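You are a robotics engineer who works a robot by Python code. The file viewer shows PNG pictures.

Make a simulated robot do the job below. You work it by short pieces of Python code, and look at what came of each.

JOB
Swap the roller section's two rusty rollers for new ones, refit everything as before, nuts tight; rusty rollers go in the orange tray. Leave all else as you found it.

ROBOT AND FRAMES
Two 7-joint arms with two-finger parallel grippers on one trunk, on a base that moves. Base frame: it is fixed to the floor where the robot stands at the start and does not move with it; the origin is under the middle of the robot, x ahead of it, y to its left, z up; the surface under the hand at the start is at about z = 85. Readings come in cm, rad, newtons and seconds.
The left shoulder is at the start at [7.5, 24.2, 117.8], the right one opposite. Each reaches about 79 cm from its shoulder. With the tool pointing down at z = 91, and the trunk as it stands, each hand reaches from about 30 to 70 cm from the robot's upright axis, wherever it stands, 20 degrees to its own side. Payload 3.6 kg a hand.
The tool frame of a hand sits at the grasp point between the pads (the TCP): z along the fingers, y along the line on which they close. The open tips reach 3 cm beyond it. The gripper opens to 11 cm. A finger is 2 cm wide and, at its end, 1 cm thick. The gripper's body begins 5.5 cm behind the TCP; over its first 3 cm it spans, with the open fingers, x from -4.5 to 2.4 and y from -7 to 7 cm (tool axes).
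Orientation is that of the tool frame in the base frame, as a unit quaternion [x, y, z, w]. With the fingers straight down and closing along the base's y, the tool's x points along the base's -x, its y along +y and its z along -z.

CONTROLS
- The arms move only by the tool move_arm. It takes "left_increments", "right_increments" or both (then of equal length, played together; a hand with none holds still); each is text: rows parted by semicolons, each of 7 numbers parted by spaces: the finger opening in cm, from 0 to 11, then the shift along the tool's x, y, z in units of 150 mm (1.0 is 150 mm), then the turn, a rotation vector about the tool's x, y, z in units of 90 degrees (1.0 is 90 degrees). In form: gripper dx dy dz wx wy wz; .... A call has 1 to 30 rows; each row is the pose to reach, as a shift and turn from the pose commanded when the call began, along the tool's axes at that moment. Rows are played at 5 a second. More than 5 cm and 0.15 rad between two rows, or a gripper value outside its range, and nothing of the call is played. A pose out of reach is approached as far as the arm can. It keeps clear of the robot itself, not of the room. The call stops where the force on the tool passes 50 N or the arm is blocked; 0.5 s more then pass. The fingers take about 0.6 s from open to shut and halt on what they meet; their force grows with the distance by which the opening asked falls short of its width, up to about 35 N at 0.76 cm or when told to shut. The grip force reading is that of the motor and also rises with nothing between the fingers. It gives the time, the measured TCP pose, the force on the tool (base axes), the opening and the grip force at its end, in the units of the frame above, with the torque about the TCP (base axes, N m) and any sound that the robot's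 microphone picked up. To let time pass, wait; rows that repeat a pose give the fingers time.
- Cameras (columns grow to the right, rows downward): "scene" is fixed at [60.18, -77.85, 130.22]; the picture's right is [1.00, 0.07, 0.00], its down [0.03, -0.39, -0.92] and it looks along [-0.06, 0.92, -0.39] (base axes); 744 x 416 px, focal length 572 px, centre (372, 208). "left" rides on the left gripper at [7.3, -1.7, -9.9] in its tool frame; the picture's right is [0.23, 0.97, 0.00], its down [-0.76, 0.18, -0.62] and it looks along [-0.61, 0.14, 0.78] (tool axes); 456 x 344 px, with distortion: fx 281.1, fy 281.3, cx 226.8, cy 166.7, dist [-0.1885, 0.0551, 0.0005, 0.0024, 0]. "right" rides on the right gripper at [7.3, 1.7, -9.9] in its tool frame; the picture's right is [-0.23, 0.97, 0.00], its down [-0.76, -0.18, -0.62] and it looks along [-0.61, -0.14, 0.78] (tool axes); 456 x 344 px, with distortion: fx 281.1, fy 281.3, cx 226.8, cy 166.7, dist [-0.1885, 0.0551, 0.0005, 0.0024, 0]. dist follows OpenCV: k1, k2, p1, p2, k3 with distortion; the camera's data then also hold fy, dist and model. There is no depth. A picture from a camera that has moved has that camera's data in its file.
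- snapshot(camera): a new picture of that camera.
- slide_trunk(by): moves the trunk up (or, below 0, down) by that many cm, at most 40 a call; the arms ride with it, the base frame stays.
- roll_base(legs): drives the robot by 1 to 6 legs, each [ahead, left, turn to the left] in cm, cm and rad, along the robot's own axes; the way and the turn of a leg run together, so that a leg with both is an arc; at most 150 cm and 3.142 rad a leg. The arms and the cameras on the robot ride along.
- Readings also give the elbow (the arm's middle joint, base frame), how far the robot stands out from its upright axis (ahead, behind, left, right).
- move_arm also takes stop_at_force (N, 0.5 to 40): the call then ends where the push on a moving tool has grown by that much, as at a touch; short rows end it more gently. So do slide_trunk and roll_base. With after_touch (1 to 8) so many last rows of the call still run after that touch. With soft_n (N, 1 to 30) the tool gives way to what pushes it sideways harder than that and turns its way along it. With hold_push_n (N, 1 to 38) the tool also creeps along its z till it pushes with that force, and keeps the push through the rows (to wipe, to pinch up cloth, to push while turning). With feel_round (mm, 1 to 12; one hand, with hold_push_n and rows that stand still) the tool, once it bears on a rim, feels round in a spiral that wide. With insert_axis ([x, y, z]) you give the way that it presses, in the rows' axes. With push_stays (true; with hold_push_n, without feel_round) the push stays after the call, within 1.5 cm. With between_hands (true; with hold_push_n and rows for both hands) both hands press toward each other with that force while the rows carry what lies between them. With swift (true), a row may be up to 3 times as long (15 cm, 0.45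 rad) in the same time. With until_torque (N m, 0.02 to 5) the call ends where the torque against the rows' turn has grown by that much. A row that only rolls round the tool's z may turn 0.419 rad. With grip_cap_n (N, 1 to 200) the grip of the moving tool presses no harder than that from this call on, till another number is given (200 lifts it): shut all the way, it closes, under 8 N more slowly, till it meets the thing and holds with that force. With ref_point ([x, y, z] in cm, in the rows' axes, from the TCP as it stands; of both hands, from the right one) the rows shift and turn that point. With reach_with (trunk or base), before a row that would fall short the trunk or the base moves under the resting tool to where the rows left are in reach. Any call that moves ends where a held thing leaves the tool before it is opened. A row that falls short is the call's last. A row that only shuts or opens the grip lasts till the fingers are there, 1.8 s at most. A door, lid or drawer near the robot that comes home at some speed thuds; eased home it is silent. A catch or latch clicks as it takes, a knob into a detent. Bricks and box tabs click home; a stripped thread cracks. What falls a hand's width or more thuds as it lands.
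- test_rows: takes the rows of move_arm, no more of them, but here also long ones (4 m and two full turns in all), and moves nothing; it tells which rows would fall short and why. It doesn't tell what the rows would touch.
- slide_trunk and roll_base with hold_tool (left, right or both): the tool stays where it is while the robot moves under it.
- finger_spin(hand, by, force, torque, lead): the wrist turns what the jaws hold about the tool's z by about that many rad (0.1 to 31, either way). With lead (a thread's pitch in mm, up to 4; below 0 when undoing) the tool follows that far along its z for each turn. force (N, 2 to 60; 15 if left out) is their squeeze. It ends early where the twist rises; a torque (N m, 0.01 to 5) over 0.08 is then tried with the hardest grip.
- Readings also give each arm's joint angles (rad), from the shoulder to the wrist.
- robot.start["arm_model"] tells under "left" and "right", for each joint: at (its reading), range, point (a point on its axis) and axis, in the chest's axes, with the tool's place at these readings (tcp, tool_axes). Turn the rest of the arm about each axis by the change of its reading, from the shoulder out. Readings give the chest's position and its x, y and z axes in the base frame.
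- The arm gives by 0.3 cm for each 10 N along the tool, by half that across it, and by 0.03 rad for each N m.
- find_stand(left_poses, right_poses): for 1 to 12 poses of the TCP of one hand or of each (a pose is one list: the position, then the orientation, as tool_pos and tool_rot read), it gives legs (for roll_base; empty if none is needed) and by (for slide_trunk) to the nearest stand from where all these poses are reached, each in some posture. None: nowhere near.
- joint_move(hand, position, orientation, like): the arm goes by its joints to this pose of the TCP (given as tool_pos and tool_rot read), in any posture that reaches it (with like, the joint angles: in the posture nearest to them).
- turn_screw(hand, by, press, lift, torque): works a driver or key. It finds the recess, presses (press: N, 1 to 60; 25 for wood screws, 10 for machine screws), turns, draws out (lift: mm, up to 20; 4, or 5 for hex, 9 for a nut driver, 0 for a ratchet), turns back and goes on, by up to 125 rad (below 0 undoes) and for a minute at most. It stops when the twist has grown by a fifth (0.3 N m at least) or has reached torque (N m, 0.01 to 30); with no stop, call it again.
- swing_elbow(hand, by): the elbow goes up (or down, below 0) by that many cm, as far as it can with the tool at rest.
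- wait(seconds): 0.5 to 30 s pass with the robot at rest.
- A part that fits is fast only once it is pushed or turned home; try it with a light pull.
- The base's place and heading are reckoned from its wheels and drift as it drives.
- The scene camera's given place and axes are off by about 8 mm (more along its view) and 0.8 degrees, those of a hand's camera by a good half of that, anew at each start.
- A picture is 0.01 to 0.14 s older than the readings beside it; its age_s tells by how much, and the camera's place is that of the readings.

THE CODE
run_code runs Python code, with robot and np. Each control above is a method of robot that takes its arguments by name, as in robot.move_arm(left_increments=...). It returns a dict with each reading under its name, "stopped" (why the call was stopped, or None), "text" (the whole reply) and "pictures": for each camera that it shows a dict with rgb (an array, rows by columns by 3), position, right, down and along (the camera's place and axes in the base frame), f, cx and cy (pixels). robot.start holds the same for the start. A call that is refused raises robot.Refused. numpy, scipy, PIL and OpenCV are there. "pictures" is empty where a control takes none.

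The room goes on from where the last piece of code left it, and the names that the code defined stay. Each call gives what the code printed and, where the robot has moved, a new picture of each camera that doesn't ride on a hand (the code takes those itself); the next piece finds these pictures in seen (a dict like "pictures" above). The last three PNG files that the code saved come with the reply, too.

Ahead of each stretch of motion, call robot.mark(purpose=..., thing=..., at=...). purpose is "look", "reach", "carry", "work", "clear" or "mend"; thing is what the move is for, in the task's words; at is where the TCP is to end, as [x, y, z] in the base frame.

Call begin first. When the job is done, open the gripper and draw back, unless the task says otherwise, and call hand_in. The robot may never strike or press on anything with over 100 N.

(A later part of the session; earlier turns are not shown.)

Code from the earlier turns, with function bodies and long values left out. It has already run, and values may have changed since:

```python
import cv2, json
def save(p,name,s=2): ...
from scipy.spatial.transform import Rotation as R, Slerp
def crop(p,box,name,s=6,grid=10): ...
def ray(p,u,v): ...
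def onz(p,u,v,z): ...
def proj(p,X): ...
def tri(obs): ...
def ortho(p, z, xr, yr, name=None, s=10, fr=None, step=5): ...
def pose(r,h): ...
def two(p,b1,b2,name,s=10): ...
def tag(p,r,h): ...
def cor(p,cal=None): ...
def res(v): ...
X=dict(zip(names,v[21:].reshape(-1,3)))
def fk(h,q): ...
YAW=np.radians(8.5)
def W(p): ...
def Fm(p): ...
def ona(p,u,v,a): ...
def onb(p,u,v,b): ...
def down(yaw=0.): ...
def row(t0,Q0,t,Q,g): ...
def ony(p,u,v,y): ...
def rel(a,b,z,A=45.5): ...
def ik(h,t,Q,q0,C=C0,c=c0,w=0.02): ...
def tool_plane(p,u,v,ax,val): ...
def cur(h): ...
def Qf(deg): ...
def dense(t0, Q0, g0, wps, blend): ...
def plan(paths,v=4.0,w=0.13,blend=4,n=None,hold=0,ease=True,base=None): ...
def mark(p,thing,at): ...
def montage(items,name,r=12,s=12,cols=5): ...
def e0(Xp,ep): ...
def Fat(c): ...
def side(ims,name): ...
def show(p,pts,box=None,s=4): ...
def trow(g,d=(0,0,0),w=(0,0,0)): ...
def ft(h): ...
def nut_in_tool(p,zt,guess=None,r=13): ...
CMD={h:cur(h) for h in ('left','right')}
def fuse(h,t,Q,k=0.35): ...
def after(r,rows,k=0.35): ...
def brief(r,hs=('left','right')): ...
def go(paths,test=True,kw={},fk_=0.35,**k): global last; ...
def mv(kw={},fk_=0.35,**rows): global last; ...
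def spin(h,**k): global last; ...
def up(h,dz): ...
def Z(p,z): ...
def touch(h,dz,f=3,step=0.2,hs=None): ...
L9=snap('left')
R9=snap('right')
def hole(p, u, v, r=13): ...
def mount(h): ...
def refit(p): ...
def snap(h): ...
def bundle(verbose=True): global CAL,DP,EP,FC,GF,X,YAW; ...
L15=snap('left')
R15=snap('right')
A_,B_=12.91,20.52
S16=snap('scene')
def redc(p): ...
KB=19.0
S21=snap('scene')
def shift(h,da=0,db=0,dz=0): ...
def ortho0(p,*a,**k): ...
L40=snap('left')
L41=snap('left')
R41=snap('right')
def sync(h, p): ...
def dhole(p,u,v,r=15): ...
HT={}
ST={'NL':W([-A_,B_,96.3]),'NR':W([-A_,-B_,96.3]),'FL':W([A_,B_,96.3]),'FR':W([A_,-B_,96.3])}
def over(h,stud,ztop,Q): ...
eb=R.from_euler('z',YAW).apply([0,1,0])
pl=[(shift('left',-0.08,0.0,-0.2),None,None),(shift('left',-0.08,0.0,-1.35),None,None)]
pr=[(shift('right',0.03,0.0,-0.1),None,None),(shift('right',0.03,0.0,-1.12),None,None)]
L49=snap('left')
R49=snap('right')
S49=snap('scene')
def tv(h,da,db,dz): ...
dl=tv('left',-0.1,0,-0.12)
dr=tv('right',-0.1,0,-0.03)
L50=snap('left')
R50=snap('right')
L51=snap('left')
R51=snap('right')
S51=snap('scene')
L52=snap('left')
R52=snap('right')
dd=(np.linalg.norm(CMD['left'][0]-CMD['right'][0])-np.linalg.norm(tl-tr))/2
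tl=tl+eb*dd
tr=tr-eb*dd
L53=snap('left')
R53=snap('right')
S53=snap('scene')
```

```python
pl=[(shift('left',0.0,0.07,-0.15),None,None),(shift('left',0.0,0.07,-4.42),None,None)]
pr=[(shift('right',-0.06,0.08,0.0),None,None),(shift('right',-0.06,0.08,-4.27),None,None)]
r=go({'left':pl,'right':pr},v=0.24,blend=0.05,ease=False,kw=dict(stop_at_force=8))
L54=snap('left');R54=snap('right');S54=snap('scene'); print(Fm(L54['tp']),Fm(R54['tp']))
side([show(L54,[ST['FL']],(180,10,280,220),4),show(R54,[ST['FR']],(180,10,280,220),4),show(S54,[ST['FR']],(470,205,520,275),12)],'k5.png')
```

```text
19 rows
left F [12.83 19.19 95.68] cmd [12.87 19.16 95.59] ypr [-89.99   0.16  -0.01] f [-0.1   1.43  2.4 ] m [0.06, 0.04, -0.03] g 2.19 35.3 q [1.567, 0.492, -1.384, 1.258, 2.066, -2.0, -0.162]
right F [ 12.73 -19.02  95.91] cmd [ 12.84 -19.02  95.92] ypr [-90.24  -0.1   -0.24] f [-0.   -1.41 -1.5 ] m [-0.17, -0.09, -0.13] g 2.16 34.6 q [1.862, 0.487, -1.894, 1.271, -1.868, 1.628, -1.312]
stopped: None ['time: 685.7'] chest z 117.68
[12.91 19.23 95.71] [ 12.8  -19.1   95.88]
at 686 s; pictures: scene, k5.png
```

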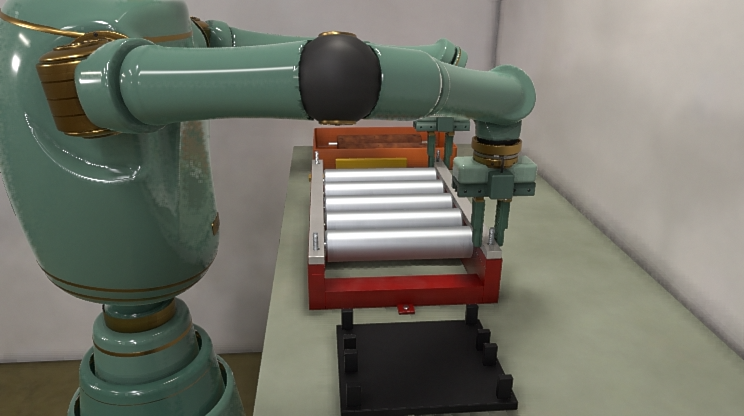

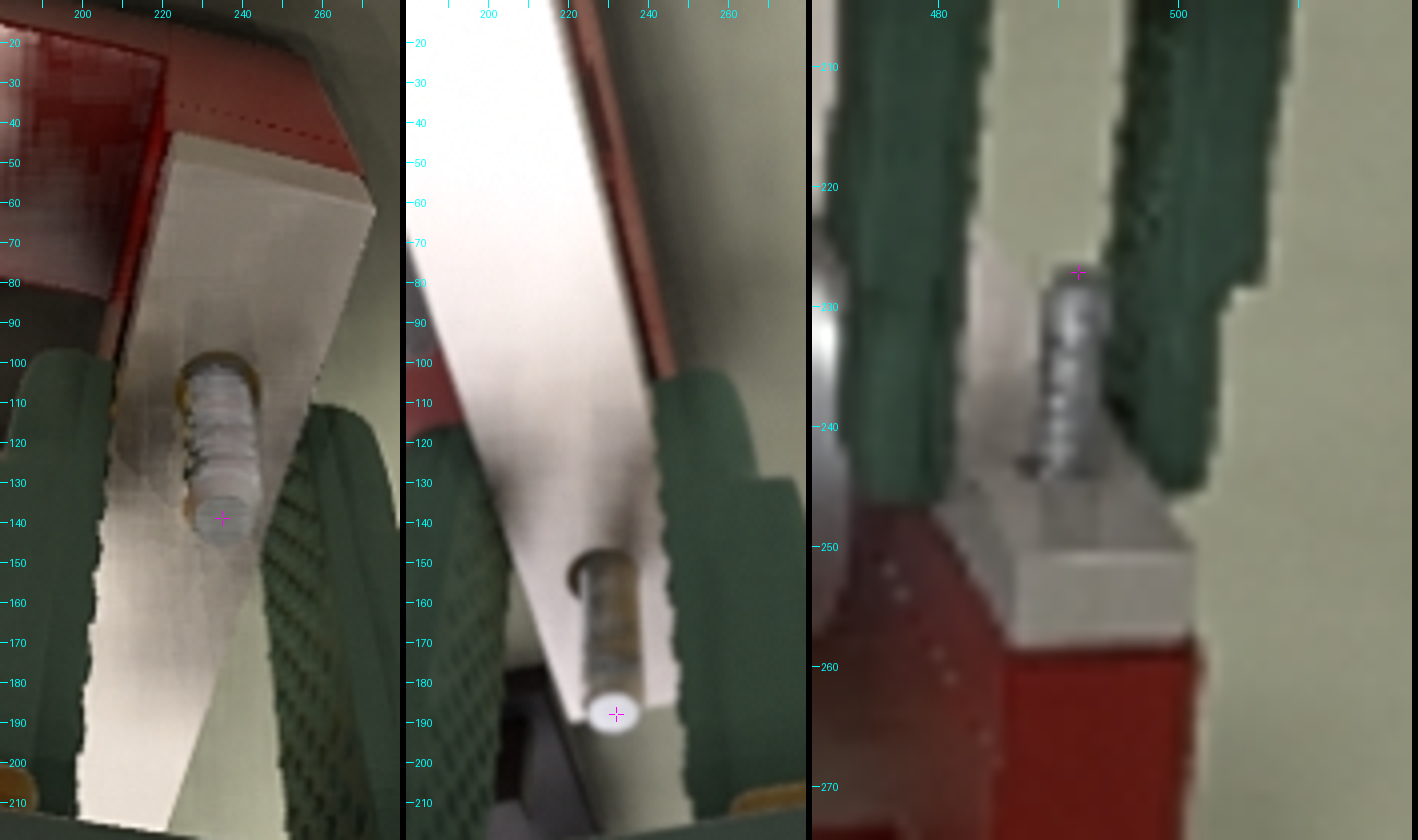

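```python
mark('clear','far keeper bar',CMD['left'][0])
dr=tv('right',0.08,0,0)
r=mv(left=[trow(0),trow(3.6),trow(3.6)],right=[trow(0,dr),trow(3.6,dr),trow(3.6,dr)])
mark('reach','cross bars',W([0,35,89.55]))
r=go({'left':[(up('left',5),CMD['left'][1],3.6),(up('left',7.5),None,None),(W([-0.03,35.02,103]),None,None),(W([-0.03,35.02,99]),Qf(0),2.8),(W([-0.03,35.02,94]),None,None)],
      'right':[(up('right',4.5),CMD['right'][1],3.6),(up('right',7),None,None),(W([0.03,-56.42,102]),Qf(-180),4.3),(W([0.03,-56.42,93]),None,None)]},v=3.8,blend=4)
L55=snap('left');R55=snap('right');S55=snap('scene'); print(Fm(L55['tp']),Fm(R55['tp']))
side([ortho0(L55,89.9,(-6,10),(30,40),None,50,step=1),ortho0(R55,86.0,(-12,4),(-61.5,-51.5),None,50,step=1),ortho0(R55,88.63,(-12,4),(-61.5,-51.5),None,50,step=1)],'u2.png')
```

```text
left F [12.81 19.12 95.43] cmd [12.85 19.14 95.53] ypr [-90.15  -0.01  -0.16] f [ 0.55  0.32 -0.9 ] m [0.0, 0.03, 0.02] g 3.58 0.1 q [1.566, 0.49, -1.384, 1.255, 2.061, -1.997, -0.164]
right F [ 12.84 -19.17  96.08] cmd [ 12.9  -19.07  95.98] ypr [-90.24  -0.06   0.25] f [ 0.32 -1.26  0.5 ] m [0.0, -0.02, 0.01] g 3.6 0.1 q [1.861, 0.49, -1.888, 1.269, -1.862, 1.625, -1.318]
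stopped: None ['time: 686.6'] chest z 117.68
18 rows
left F [ 0.05 34.91 94.01] cmd [-0.   34.98 94.  ] ypr [-0.   -0.1   0.24] f [-0.35 -0.35  0.6 ] m [0.0, 0.01, -0.03] g 2.84 0.1 q [1.712, 1.147, -1.698, 1.873, 2.049, -1.73, 1.262]
right F [ -0.02 -56.21  92.74] cmd [  0.01 -56.35  92.91] ypr [-179.89    0.23   -0.02] f [ 1.3  -0.09  0.4 ] m [0.01, -0.01, -0.02] g 4.32 0.0 q [1.871, 1.309, -1.951, 1.326, -1.955, 1.611, -0.483]
stopped: None ['time: 690.7'] chest z 117.68
[ 0.04 34.93 94.02] [  0.02 -56.26  92.67]
at 691 s; pictures: scene, u2.png
```

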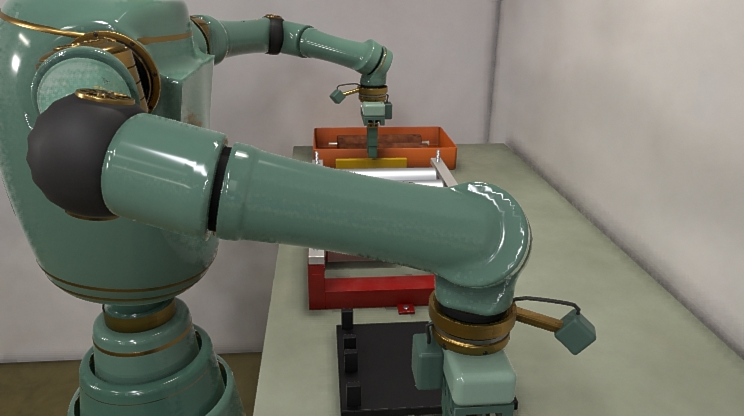

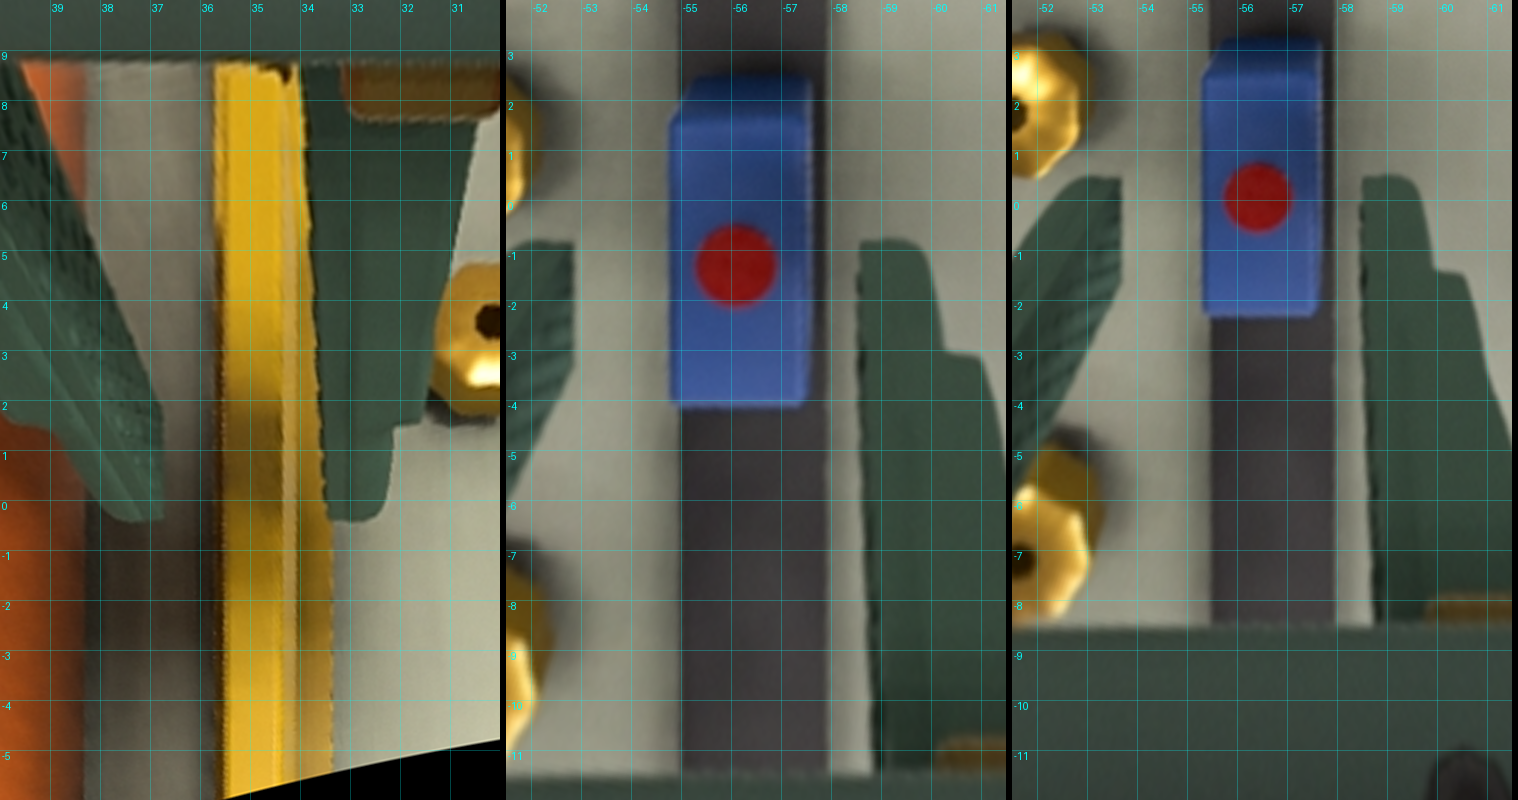

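```python
print('yellow holes',Fm(onz(cor(L41),*dhole(L41,72,144,9)[:2],86.0)),Fm(onz(cor(R41),103,226,86.0)),Fm(onz(cor(L40),415,226.5,86.0)))
sync('left',L55);sync('right',R55)
r=go({'left':[(W([0.0,35.02,89.5]),Qf(0),2.6)],'right':[(W([0.05,-56.42,88.25]),Qf(-180),4.2)]},v=1.6)
r=mv(left=[trow(1.5),trow(0),trow(0)],right=[trow(3.1),trow(0),trow(0)])
L56=snap('left');R56=snap('right'); print(Fm(L56['tp']),Fm(R56['tp']))
mark('carry','cross bars',W([0,B_,98.2]))
r=go({h:[(up(h,4),None,None)] for h in CMD},v=1.0)
L57=snap('left');R57=snap('right'); print(Fm(L57['tp']),Fm(R57['tp']))
side([show(L56,[],(170,0,300,225),3),show(L57,[],(170,0,300,225),3),show(R56,[],(150,0,280,225),3),show(R57,[],(150,0,280,225),3)],'k5.png')
print(redc(R56),redc(R57))
```

```text
yellow holes [12.88 35.01 86.  ] [-14.37  26.14  86.  ] [12.87 35.05 86.  ]
5 rows
left F [-0.28 35.14 89.39] cmd [-0.1  35.06 89.46] ypr [0.11 0.25 0.21] f [ 0.34 -0.45  0.5 ] m [0.01, 0.0, 0.01] g 2.61 0.1 q [1.616, 1.131, -1.726, 1.845, 1.929, -1.6, 1.208]
right F [  0.36 -56.41  88.41] cmd [  0.16 -56.42  88.31] ypr [-179.89    0.11   -0.01] f [-0.04 -1.    0.2 ] m [-0.01, 0.03, 0.01] g 4.32 0.1 q [1.819, 1.251, -2.059, 1.255, -1.819, 1.424, -0.445]
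stopped: None ['time: 692.2'] chest z 117.84
left F [-0.26 35.16 89.35] cmd [-0.15 35.1  89.42] ypr [0.11 0.24 0.1 ] f [0.24 0.27 0.4 ] m [0.0, 0.0, 0.0] g 1.18 35.3 q [1.614, 1.131, -1.726, 1.843, 1.929, -1.6, 1.206]
right F [  0.34 -56.42  88.46] cmd [  0.22 -56.42  88.36] ypr [-179.89    0.23   -0.02] f [-0.04 -0.3   0.5 ] m [-0.01, -0.01, 0.04] g 2.93 34.7 q [1.82, 1.253, -2.058, 1.255, -1.82, 1.426, -0.447]
stopped: None ['time: 693.4'] chest z 117.83
[-0.26 35.15 89.34] [  0.38 -56.48  88.39]
7 rows
left F [-0.04 35.2  93.59] cmd [-0.12 35.13 93.48] ypr [0.11 0.25 0.21] f [ 0.44 -0.47 -4.3 ] m [0.03, 0.03, 0.02] g 1.18 35.0 q [1.702, 1.148, -1.703, 1.864, 2.04, -1.717, 1.248]
right F [  0.08 -56.61  92.5 ] cmd [  0.17 -56.49  92.41] ypr [-179.89    0.11   -0.01] f [ 0.27  0.47 -1.7 ] m [0.02, -0.02, 0.01] g 2.93 35.2 q [1.929, 1.292, -2.049, 1.299, -1.901, 1.567, -0.489]
stopped: None ['time: 695.1'] chest z 117.83
[-0.07 35.19 93.56] [  0.14 -56.66  92.51]
(array([223.8, 165.8]), array([209, 156,  30,  19, 484], dtype=int32)) (array([223.8, 165.8]), array([209, 156,  30,  19, 484], dtype=int32))
at 695 s; pictures: scene, k5.png
```

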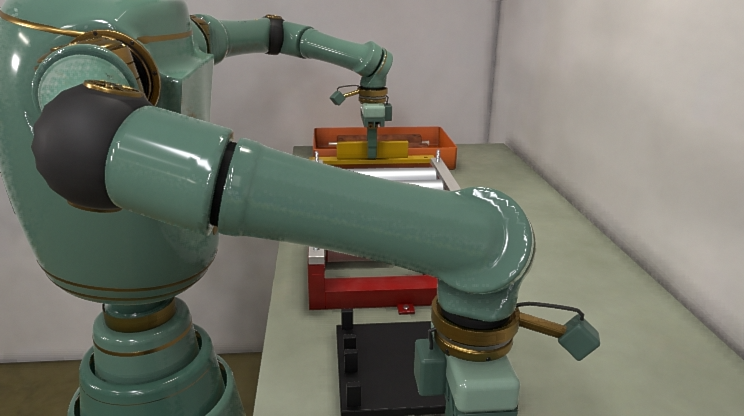

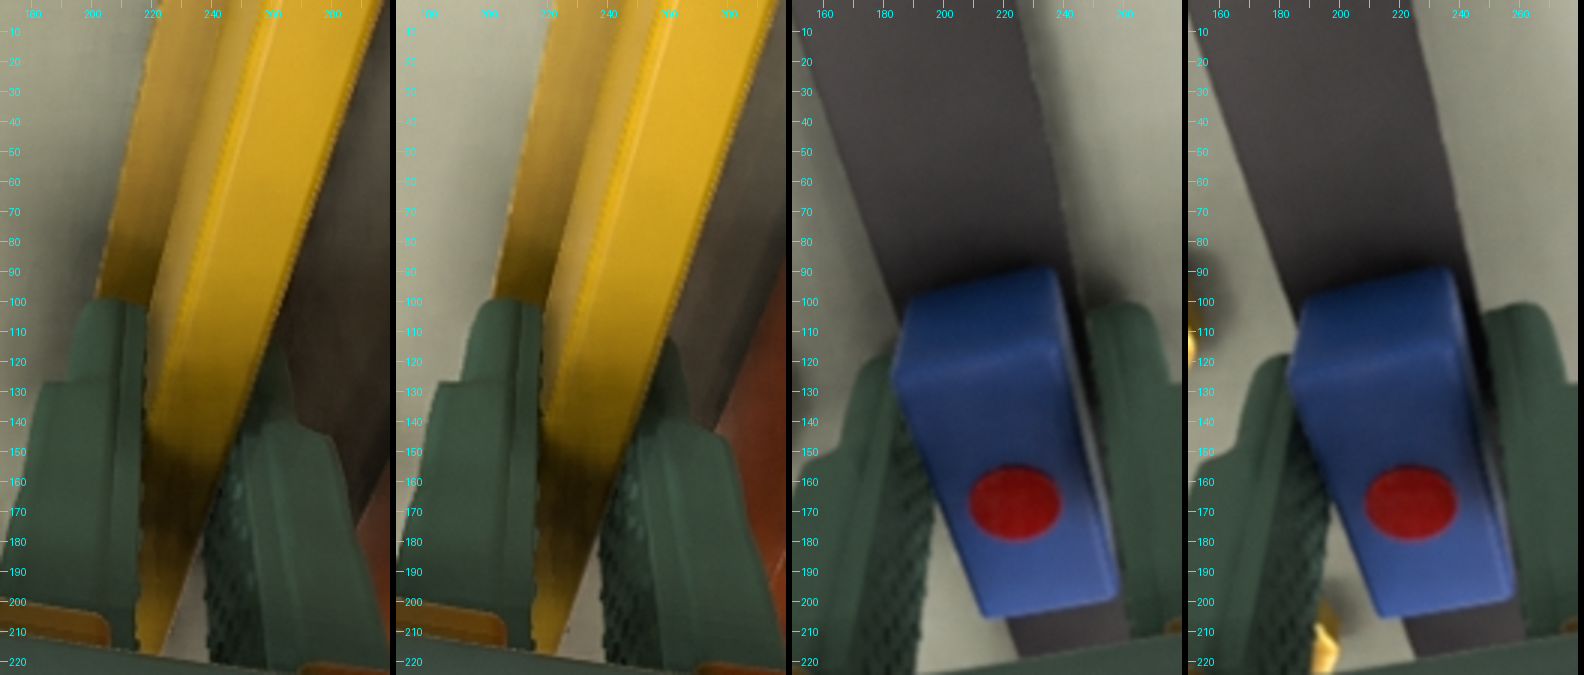

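```python
def redc(p):
    c=p['rgb'].astype(int); m=((c[...,0]-c[...,1]>45)&(c[...,0]-c[...,2]>35)).astype(np.uint8); m[:,:203]=0;m[:,244:]=0;m[:110]=0;m[195:]=0
    n,lab,stt,cen=cv2.connectedComponentsWithStats(m); k=1+np.argmax(stt[1:,4]); return cen[k],stt[k]
print(tool_plane(R56,*redc(R56)[0],2,R56['tp'][2]-88.63))
r=go({'left':[(Z(CMD['left'][0],102.6),None,None),(W([-0.23,B_,102.6]),Qf(0),None),(W([-0.23,B_,101.1]),None,None)],
      'right':[(Z(CMD['right'][0],101.7),None,None),(W([0.29,-B_,101.7]),Qf(-180),None),(W([0.29,-B_,100.15]),None,None)]},v=2.0,blend=3)
L58=snap('left');R58=snap('right');S58=snap('scene'); print(Fm(L58['tp']),Fm(R58['tp']),redc(R57),redc(R58))
side([show(L57,[],(170,0,300,225),3),show(L58,[X['boltL']],(170,0,300,225),3),show(R57,[],(150,0,280,225),3),show(R58,[X['boltR']],(150,0,280,225),3)],'k5.png')
pts=[W([sa*A_,sb*B_,z]) for sa in (-1,1) for sb in (-1,1) for z in (96.3,97.75)]
side([show(S58,pts,(295,205,335,255),10),show(S58,pts,(475,205,515,255),10),show(S58,pts,(300,125,335,175),10),show(S58,pts,(420,125,455,175),10)],'k6.png')
```

```text
[-0.27 -0.01 -0.24]
25 rows
left F [ -0.26  20.38 100.94] cmd [ -0.24  20.47 101.04] ypr [-0.   -0.14 -0.33] f [-0.38  0.86 -5.1 ] m [0.02, 0.04, 0.0] g 1.18 35.2 q [1.913, 0.813, -1.726, 1.943, 2.25, -1.813, 1.688]
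right F [  0.3  -20.65 100.19] cmd [  0.29 -20.57 100.16] ypr [-179.89    0.23   -0.02] f [ 1.47  0.39 -1.6 ] m [-0.03, 0.01, -0.01] g 2.93 34.7 q [1.939, 0.813, -1.785, 1.918, -1.998, 1.768, 0.532]
stopped: None ['time: 700.4'] chest z 117.84
[ -0.27  20.42 100.96] [  0.34 -20.68 100.22] (array([223.83, 167.34]), array([209, 156,  30,  24, 565], dtype=int32)) (array([223.71, 167.46]), array([210, 157,  29,  23, 526], dtype=int32))
at 700 s; pictures: scene, k5.png, k6.png
```

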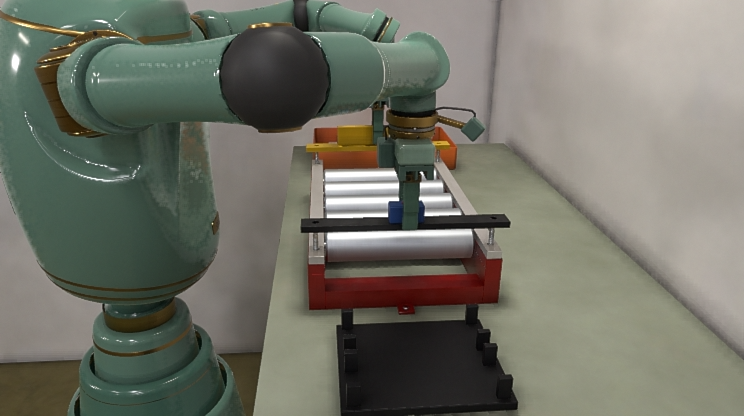

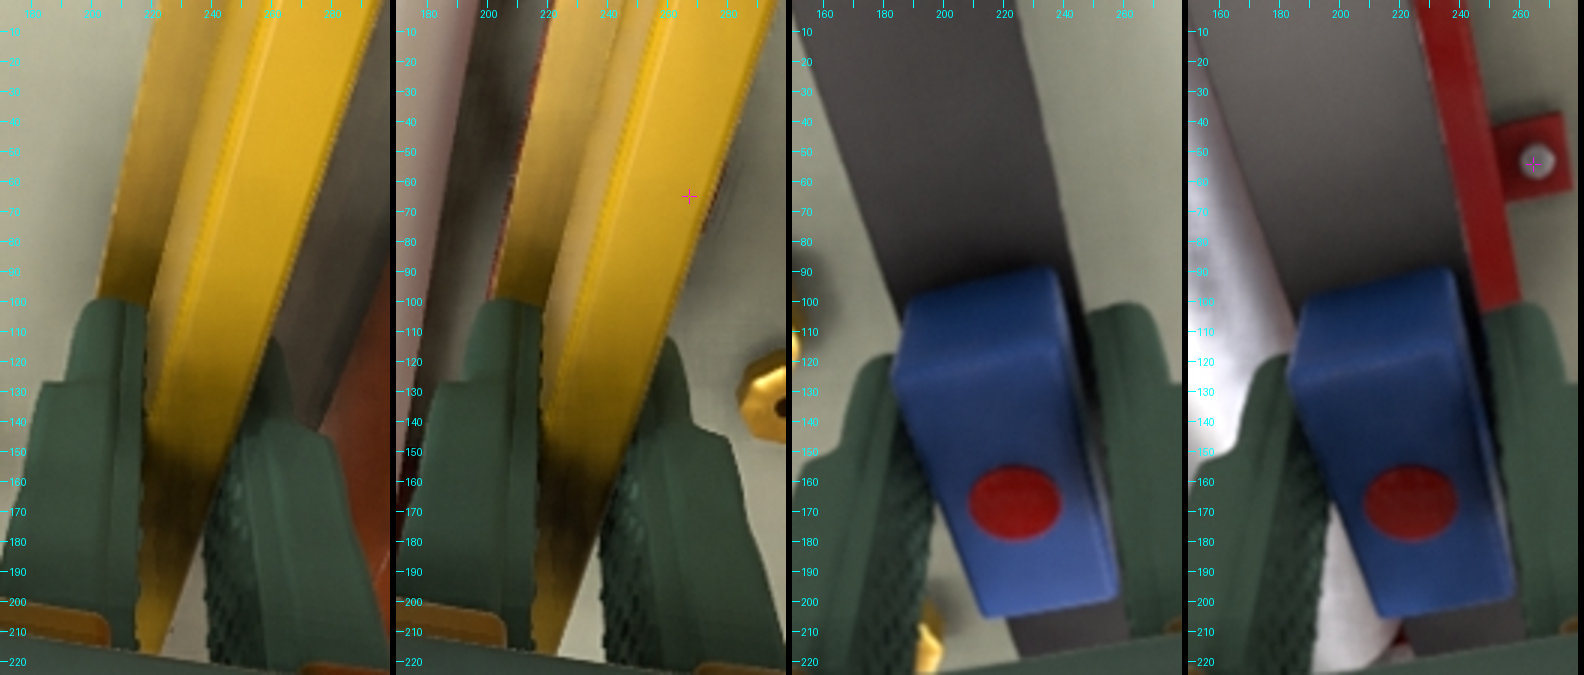

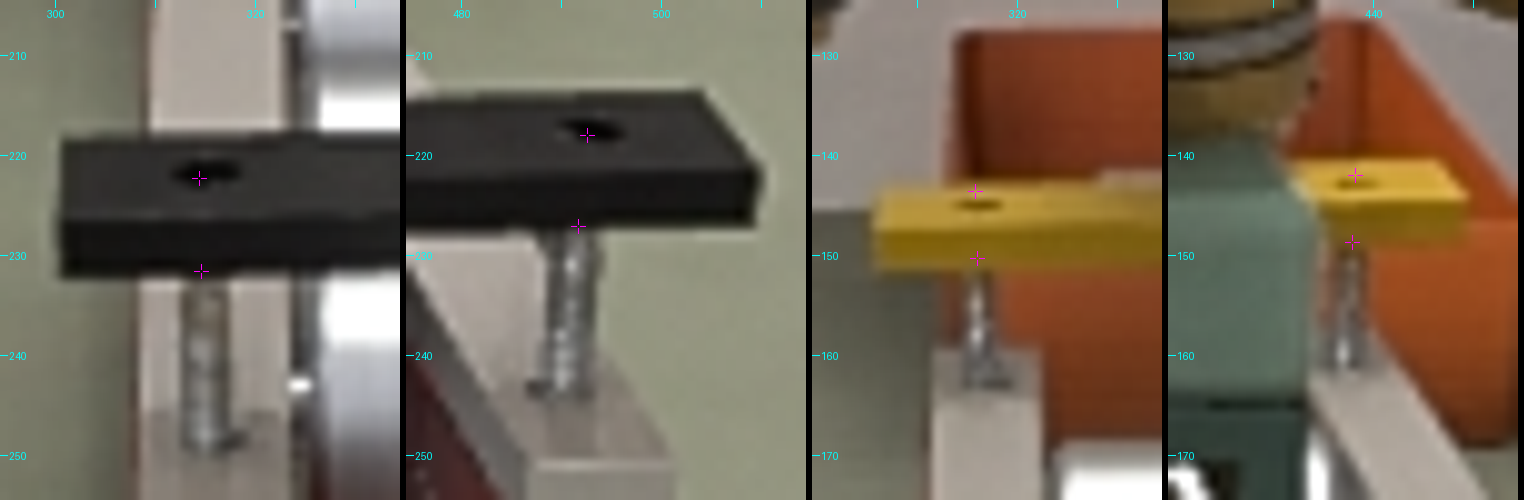

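```python
pl=[(shift('left',0.0,0.1,-0.05),None,None),(shift('left',0.0,0.1,-3.08),None,None)]
pr=[(shift('right',-0.06,0.1,-0.1),None,None),(shift('right',-0.06,0.1,-3.22),None,None)]
r=go({'left':pl,'right':pr},v=0.22,blend=0.05,ease=False,kw=dict(stop_at_force=8))
L59=snap('left');R59=snap('right');S59=snap('scene'); print(Fm(L59['tp']),Fm(R59['tp']))
side([show(S59,[],(295,215,335,265),10),show(S59,[],(475,215,515,265),10),show(S59,[],(300,130,335,180),10),show(S59,[],(420,130,455,180),10)],'k6.png')
side([show(S16,[],(295,215,335,265),10),show(S16,[],(475,215,515,265),10),show(S16,[],(300,130,335,180),10),show(S16,[],(420,130,455,180),10)],'k7.png')
```

```text
15 rows
left F [-0.14 20.41 98.05] cmd [-0.2  20.51 97.99] ypr [-0.12 -0.02 -0.23] f [ 0.65  0.31 -3.6 ] m [0.03, 0.08, 0.0] g 1.18 34.7 q [1.845, 0.81, -1.735, 1.941, 2.166, -1.763, 1.669]
right F [  0.16 -20.51  97.07] cmd [  0.21 -20.48  96.99] ypr [180.     0.11  -0.01] f [-0.13 -0.89  1.7 ] m [-0.03, 0.17, -0.01] g 2.93 35.0 q [1.869, 0.81, -1.799, 1.922, -2.039, 1.705, 0.574]
stopped: None ['time: 703.8'] chest z 117.85
[-0.12 20.41 98.05] [  0.24 -20.54  97.07]
at 704 s; pictures: scene, k6.png, k7.png
```

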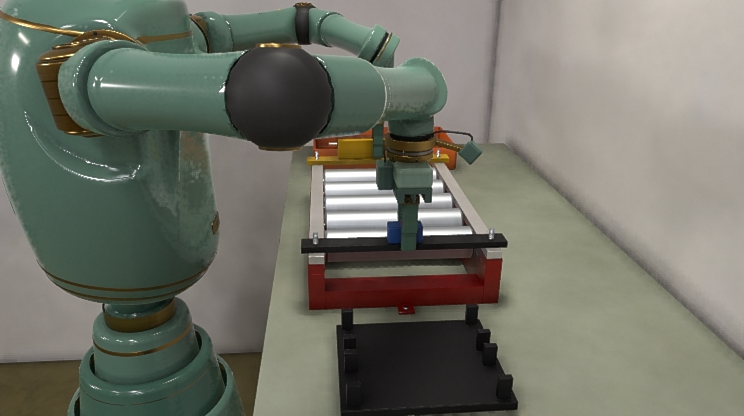

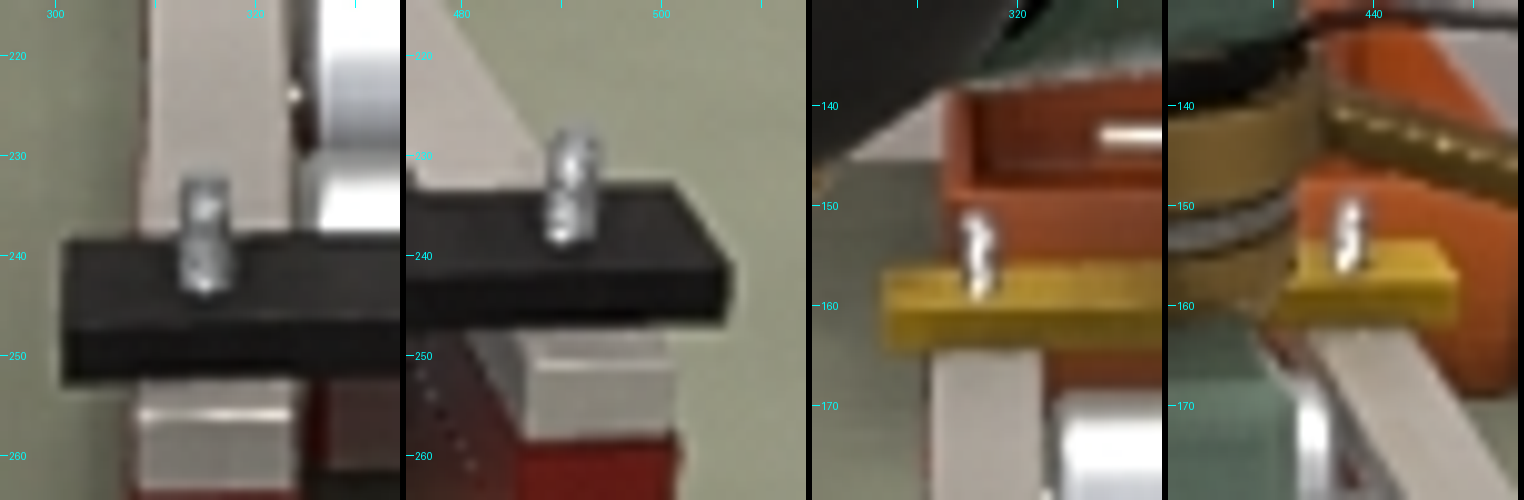

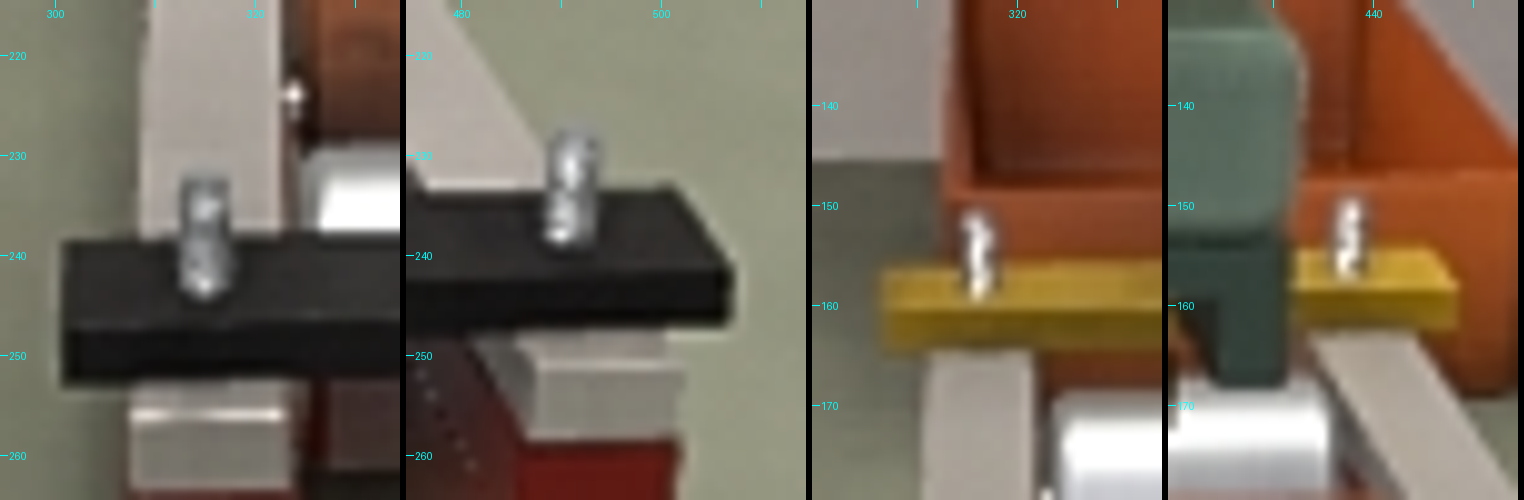

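```python
mark('clear','cross bars',CMD['left'][0])
r=mv(left=[trow(2.8),trow(2.8)],right=[trow(4.4),trow(4.4)])
NP={}
for n,p in (('nNL',L9),('nNR',R9),('nFL',L15),('nFR',R15)):
    d,hh=nut_in_tool(p,p['tp'][2]-86.72); NP[n]=p['tp']+p['tq'].apply(d); print(n,Fm(NP[n]),hh)
mark('reach','far nuts',Z(NP['nFL'],88.35))
r=go({'left':[(up('left',4.3),CMD['left'][1],2.8),(up('left',6.5),None,None),(Z(NP['nFL'],104.5),Qf(0),4.3),(Z(NP['nFL'],91.5),None,None)],
      'right':[(up('right',4),CMD['right'][1],4.4),(up('right',6.5),None,None),(Z(NP['nFR'],103),Qf(-135),4.3),(Z(NP['nFR'],91.5),None,None)]},v=3.8,blend=4)
L60=snap('left');R60=snap('right');S60=snap('scene'); print(Fm(L60['tp']),Fm(R60['tp']))
def nutview(p,c,z=86.6): 
    f=Fm(c); return ortho0(p,z,(f[0]-2.5,f[0]+2.5),(f[1]-2.5,f[1]+2.5),None,100,step=1)
side([nutview(L60,NP['nFL']),nutview(R60,NP['nFR'])],'u2.png')
def find_nut(p,c,ztop=86.72):
    u,v=proj(cor(p),Z(c,ztop)); hh=hole(p,u,v,12); return onz(cor(p),hh[0],hh[1],ztop),hh
for p,n in ((L60,'nFL'),(R60,'nFR')): c,hh=find_nut(p,NP[n]); print(Fm(c),hh)
```

```text
left F [-0.14 20.43 98.08] cmd [-0.18 20.48 98.02] ypr [-0.12 -0.02 -0.23] f [ 0.34 -0.45  0.2 ] m [-0.01, -0.05, 0.01] g 2.77 0.2 q [1.845, 0.81, -1.735, 1.941, 2.168, -1.765, 1.669]
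right F [  0.08 -20.41  96.93] cmd [  0.16 -20.46  96.97] ypr [-179.89   -0.33    0.14] f [-0.27  0.24  0.  ] m [-0.01, -0.04, 0.03] g 4.43 0.0 q [1.866, 0.812, -1.799, 1.929, -2.047, 1.7, 0.583]
stopped: None ['time: 704.6'] chest z 117.84
nNL [-9.35 29.39 86.72] [227.39 130.28  15.15  17.71]
nNR [ -9.17 -50.72  86.72] [222.66 138.01  13.67  16.37]
nFL [ 5.97 29.62 86.72] [227.31 131.67  15.08  17.57]
nFR [  0.96 -50.42  86.72] [222.92 137.39  13.78  15.91]
15 rows
left F [ 5.98 29.76 91.57] cmd [ 5.97 29.67 91.52] ypr [ 0.23 -0.11  0.12] f [-0.57  0.28 -0.4 ] m [0.0, 0.0, 0.01] g 4.27 0.1 q [1.655, 0.887, -1.689, 1.623, 2.018, -1.674, 1.257]
right F [  1.   -50.52  91.48] cmd [  0.97 -50.46  91.49] ypr [-135.03   -0.05    0.15] f [-0.2   0.03  0.1 ] m [0.0, 0.01, 0.0] g 4.43 0.1 q [1.909, 1.264, -2.039, 1.473, -1.93, 1.527, -1.047]
stopped: None ['time: 708.1'] chest z 117.83
[ 6.   29.82 91.5 ] [  0.98 -50.64  91.45]
[ 5.81 29.59 86.72] (223.3428497314453, 101.6881103515625, 13.88143253326416, 15.268209457397461)
[  1.01 -50.49  86.72] (221.5529327392578, 109.03145599365234, 12.315669059753418, 13.839688301086426)
at 708 s; pictures: scene, u2.png
```

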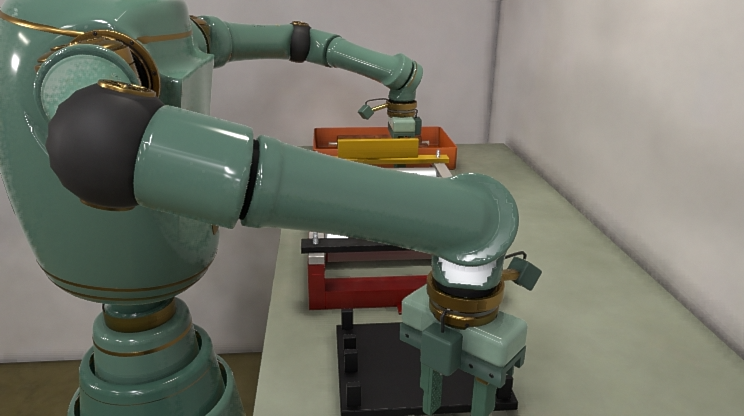

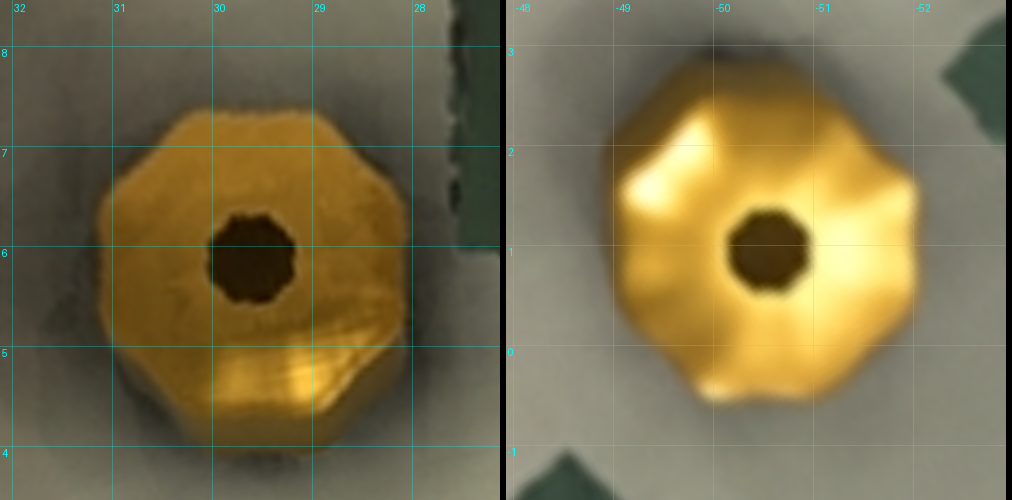

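```python
sync('left',L60);sync('right',R60)
r=go({'left':[(W([5.88,29.6,88.4]),Qf(0),None)],'right':[(W([0.98,-50.47,88.4]),Qf(-135),None)]},v=1.3)
L61=snap('left');R61=snap('right'); rows={}
for h,p in (('left',L61),('right',R61)):
    d,hh=nut_in_tool(p,p['tp'][2]-86.72); print(h,Fm(p['tp']),d,hh); assert abs(d[0])<0.5 and abs(d[1])<0.5
    dd=(d[0]*0.9,d[1]*0.8,(p['tp'][2]-88.35)*0.8); rows[h]=[trow(3.7,dd),trow(2.0,dd),trow(2.0,dd)]
r=mv(**rows)
L62=snap('left');R62=snap('right')
for h,p in (('left',L62),('right',R62)): print(h,Fm(p['tp']),nut_in_tool(p,p['tp'][2]-86.72))
side([show(L62,[],(165,90,305,215),5),show(R62,[],(150,90,290,215),5)],'a.png')
```

```text
5 rows
left F [ 5.85 29.37 88.28] cmd [ 5.87 29.52 88.36] ypr [ 0.23 -0.11  0.12] f [-0.68 -1.21  0.2 ] m [0.01, 0.0, 0.0] g 4.27 0.0 q [1.585, 0.869, -1.693, 1.602, 1.943, -1.602, 1.232]
right F [  1.03 -50.31  88.54] cmd [  1.   -50.41  88.45] ypr [-135.03   -0.05    0.15] f [ 0.21  0.07 -0.2 ] m [0.01, 0.01, 0.0] g 4.43 0.1 q [1.822, 1.239, -2.032, 1.449, -1.899, 1.429, -1.007]
stopped: None ['time: 709.3'] chest z 117.83
left [ 5.81 29.41 88.38] [-0.04  0.12  1.66] [229.19 136.15  15.2   17.78]
right [  1.05 -50.35  88.55] [-0.22  0.03  1.83] [224.64 140.8   13.36  15.25]
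left F [ 5.89 29.71 88.4 ] cmd [ 5.9  29.65 88.36] ypr [ 0.23 -0.11  0.12] f [-0.13  0.52 -0.5 ] m [-0.03, -0.02, 0.0] g 2.78 29.2 q [1.585, 0.873, -1.693, 1.602, 1.944, -1.604, 1.23]
right F [  0.92 -50.5   88.44] cmd [  0.89 -50.55  88.34] ypr [-135.03   -0.05    0.15] f [-1.23  0.58  1.7 ] m [0.0, 0.02, 0.03] g 2.82 35.5 q [1.82, 1.243, -2.032, 1.447, -1.899, 1.428, -1.012]
stopped: None ['time: 710.2'] chest z 117.83
left [ 5.85 29.75 88.33] (array([0.03, 0.01, 1.61]), array([227.42, 135.14,  15.25,  17.85]))
right [  0.95 -50.47  88.43] (array([-0.08, -0.02,  1.71]), array([222.84, 139.99,  13.75,  15.82]))
at 710 s; pictures: scene, a.png
```

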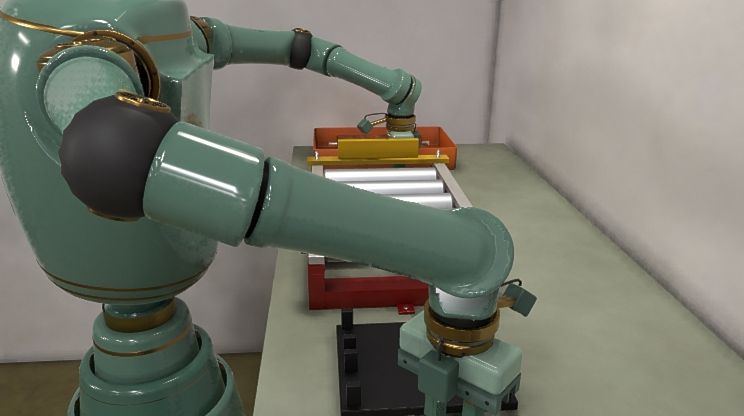

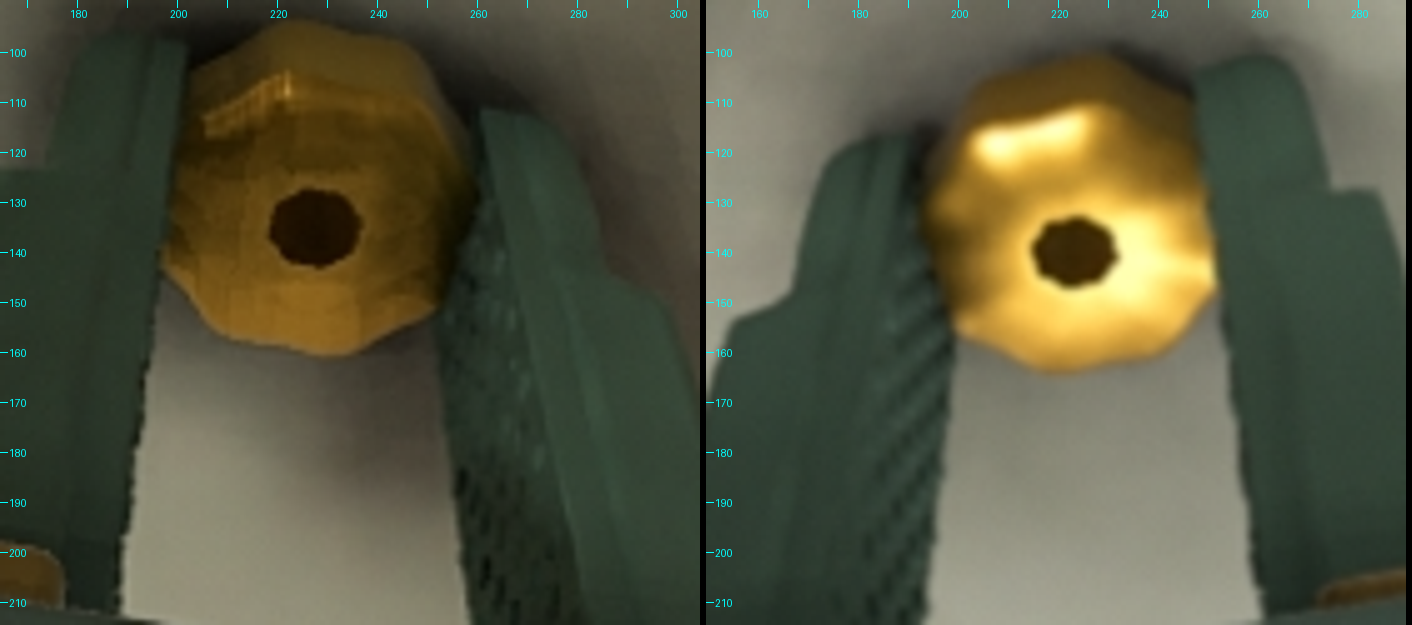

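```python
NT={'left':np.array([0.02,0,1.63]),'right':np.array([-0.06,0,1.69])}
def nut_over(h,stud,zb,Q): return Z(ST[stud],zb+1.72)-Q.apply(NT[h])
mark('carry','far nuts',W([A_,B_,98.5]))
tl,tr=nut_over('left','FL',96.8,Qf(0)),nut_over('right','FR',96.8,Qf(-135))
r=go({'left':[(Z(CMD['left'][0],103),None,None),(Z(tl,103),Qf(0),None),(tl,None,None)],'right':[(Z(CMD['right'][0],103),None,None),(Z(tr,103),Qf(-135),None),(tr,None,None)]},v=2.8,blend=3)
L63=snap('left');R63=snap('right');S63=snap('scene')
for h,p in (('left',L63),('right',R63)): print(h,Fm(p['tp']),nut_in_tool(p,NT[h][2]),'nut',Fm(p['tp']+p['tq'].apply(NT[h]+[0,0,1.72])))
side([ortho0(L63,94.7,(8,18),(16,25),None,70,step=1),ortho0(R63,94.7,(8,18),(-25,-16),None,70,step=1)],'u2.png')
side([show(S63,[ST['FR']],(470,200,520,255),12),show(S63,[ST['FL']],(415,125,460,180),12)],'k6.png')
```

```text
20 rows
left F [ 12.85  20.55 100.11] cmd [ 12.9   20.53 100.14] ypr [ 0.23 -0.11  0.12] f [ 0.17 -0.93 -0.6 ] m [-0.01, -0.02, 0.0] g 2.78 29.3 q [1.815, 0.536, -1.656, 1.286, 2.251, -1.883, 1.353]
right F [ 12.91 -20.23 100.22] cmd [ 12.94 -20.39 100.21] ypr [-135.03   -0.05    0.15] f [ 0.42 -0.57 -0.5 ] m [-0.02, -0.01, -0.01] g 2.82 34.6 q [1.934, 0.518, -1.866, 1.276, -1.874, 1.73, -0.6]
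stopped: None ['time: 714.7'] chest z 117.64
left [ 12.77  20.52 100.17] (array([0.02, 0.02, 1.63]), array([227.44, 135.17,  15.21,  17.94])) nut [12.76 20.53 96.82]
right [ 12.9  -20.3  100.18] (array([0.04, 0.03, 1.69]), array([223.38, 138.1 ,  13.81,  16.42])) nut [ 12.85 -20.34  96.77]
at 715 s; pictures: scene, u2.png, k6.png
```

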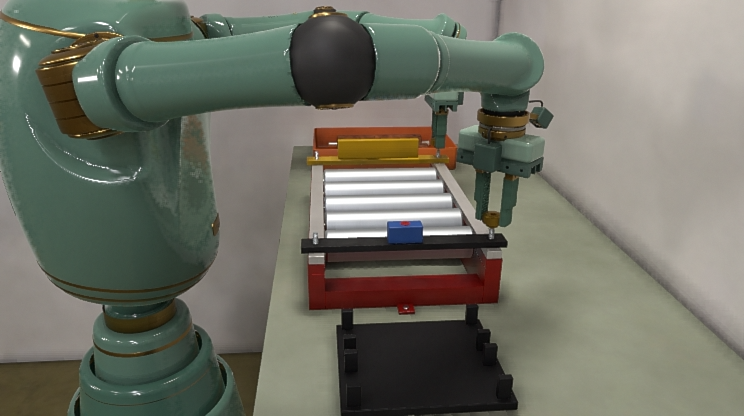

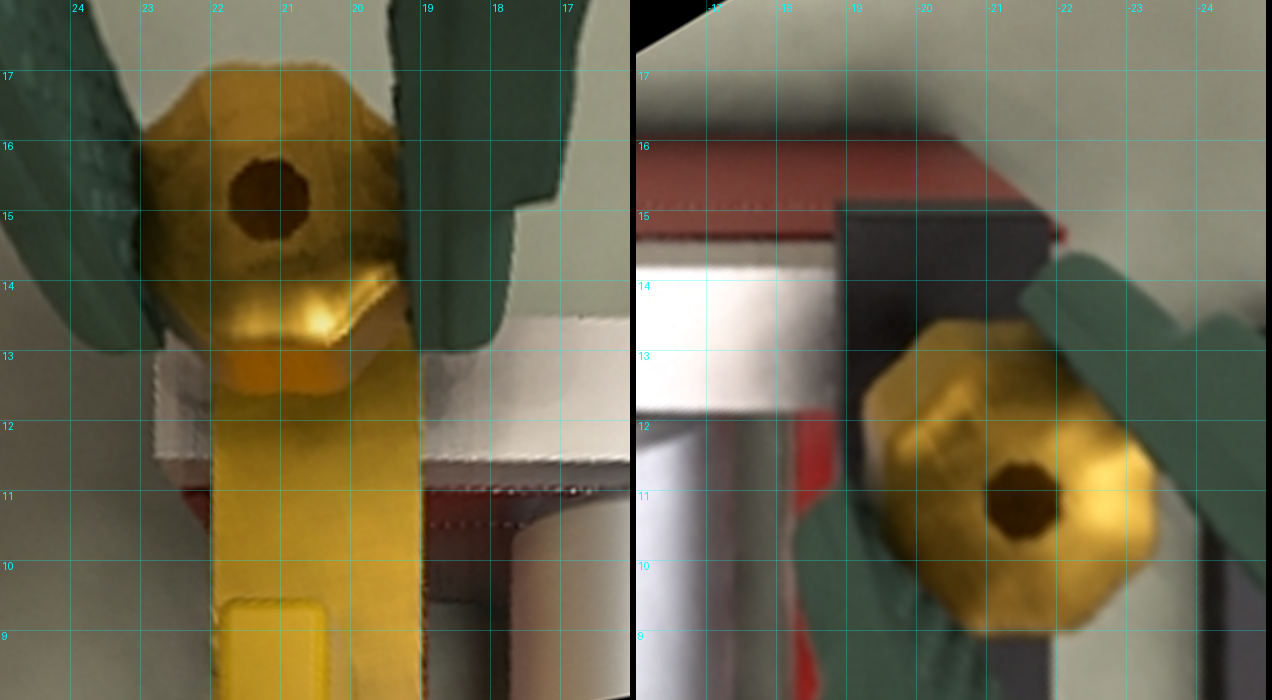

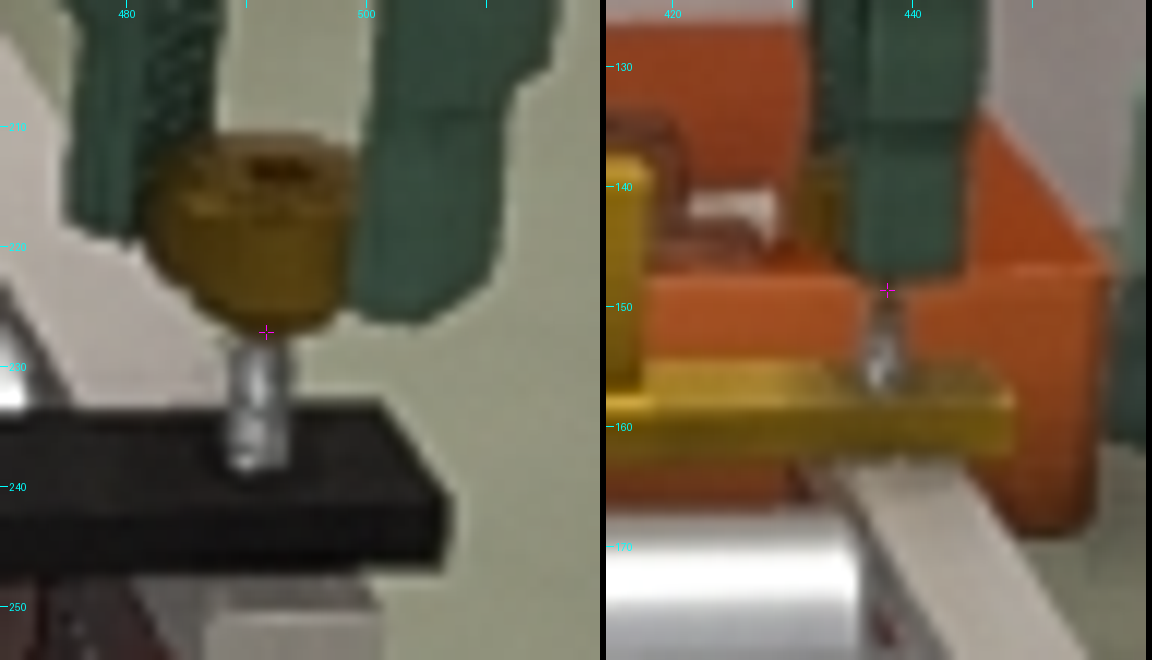

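```python
r=go({'left':[(shift('left',0.13,0.0,-0.2),None,None),(shift('left',0.13,0.0,-2.0),None,None)]},v=0.16,blend=0.05,ease=False,kw=dict(stop_at_force=4))
r=go({'right':[(shift('right',0.0,-0.18,-0.1),None,None),(shift('right',0.0,-0.18,-2.0),None,None)]},v=0.16,blend=0.05,ease=False,kw=dict(stop_at_force=4))
L64=snap('left');R64=snap('right');S64=snap('scene')
for h,p in (('left',L64),('right',R64)): print(h,Fm(p['tp']),nut_in_tool(p,NT[h][2]),'nut',Fm(p['tp']+p['tq'].apply(NT[h]+[0,0,1.72])))
side([show(L64,[],(165,90,305,215),5),show(R64,[],(150,90,290,215),5)],'a.png')
side([show(S64,[ST['FR']],(470,200,520,255),12),show(S64,[ST['FL']],(415,125,460,180),12)],'k6.png')
```

```text
13 rows
left F [13.03 20.49 98.44] cmd [13.03 20.49 98.44] ypr [ 0.23 -0.11  0.01] f [-2.16 -2.31  1.3 ] m [-0.03, 0.03, 0.03] g 2.78 28.8 q [1.78, 0.531, -1.653, 1.272, 2.215, -1.852, 1.33]
stopped: stopped in row 13 (left hand): the force on the tool changed by as much as was asked; the commanded pose now lies on the row's line, as far along as the tool got ['time: 717.8', "stopped in row 13 (left hand): the force on the tool changed by as much as was asked; the commanded pose now lies on the row's line, as far along as the tool got"] chest z 117.65
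14 rows
right F [ 12.79 -20.44  98.96] cmd [ 12.79 -20.44  98.96] ypr [-135.13   -0.05   -0.1 ] f [-1.1  -2.67 -0.2 ] m [-0.07, 0.01, -0.04] g 2.82 34.2 q [1.908, 0.52, -1.869, 1.272, -1.88, 1.705, -0.59]
stopped: stopped in row 12 (right hand): the force on the tool changed by as much as was asked; the commanded pose now lies on the row's line, as far along as the tool got ['time: 720.7', "stopped in row 12 (right hand): the force on the tool changed by as much as was asked; the commanded pose now lies on the row's line, as far along as the tool got"] chest z 117.66
left [12.97 20.45 98.48] (array([0.02, 0.02, 1.63]), array([227.44, 135.11,  15.28,  18.07])) nut [12.96 20.45 95.13]
right [ 12.87 -20.45  98.88] (array([0.04, 0.02, 1.69]), array([223.23, 138.07,  13.45,  16.37])) nut [ 12.83 -20.49  95.47]
at 721 s; pictures: scene, a.png, k6.png
```

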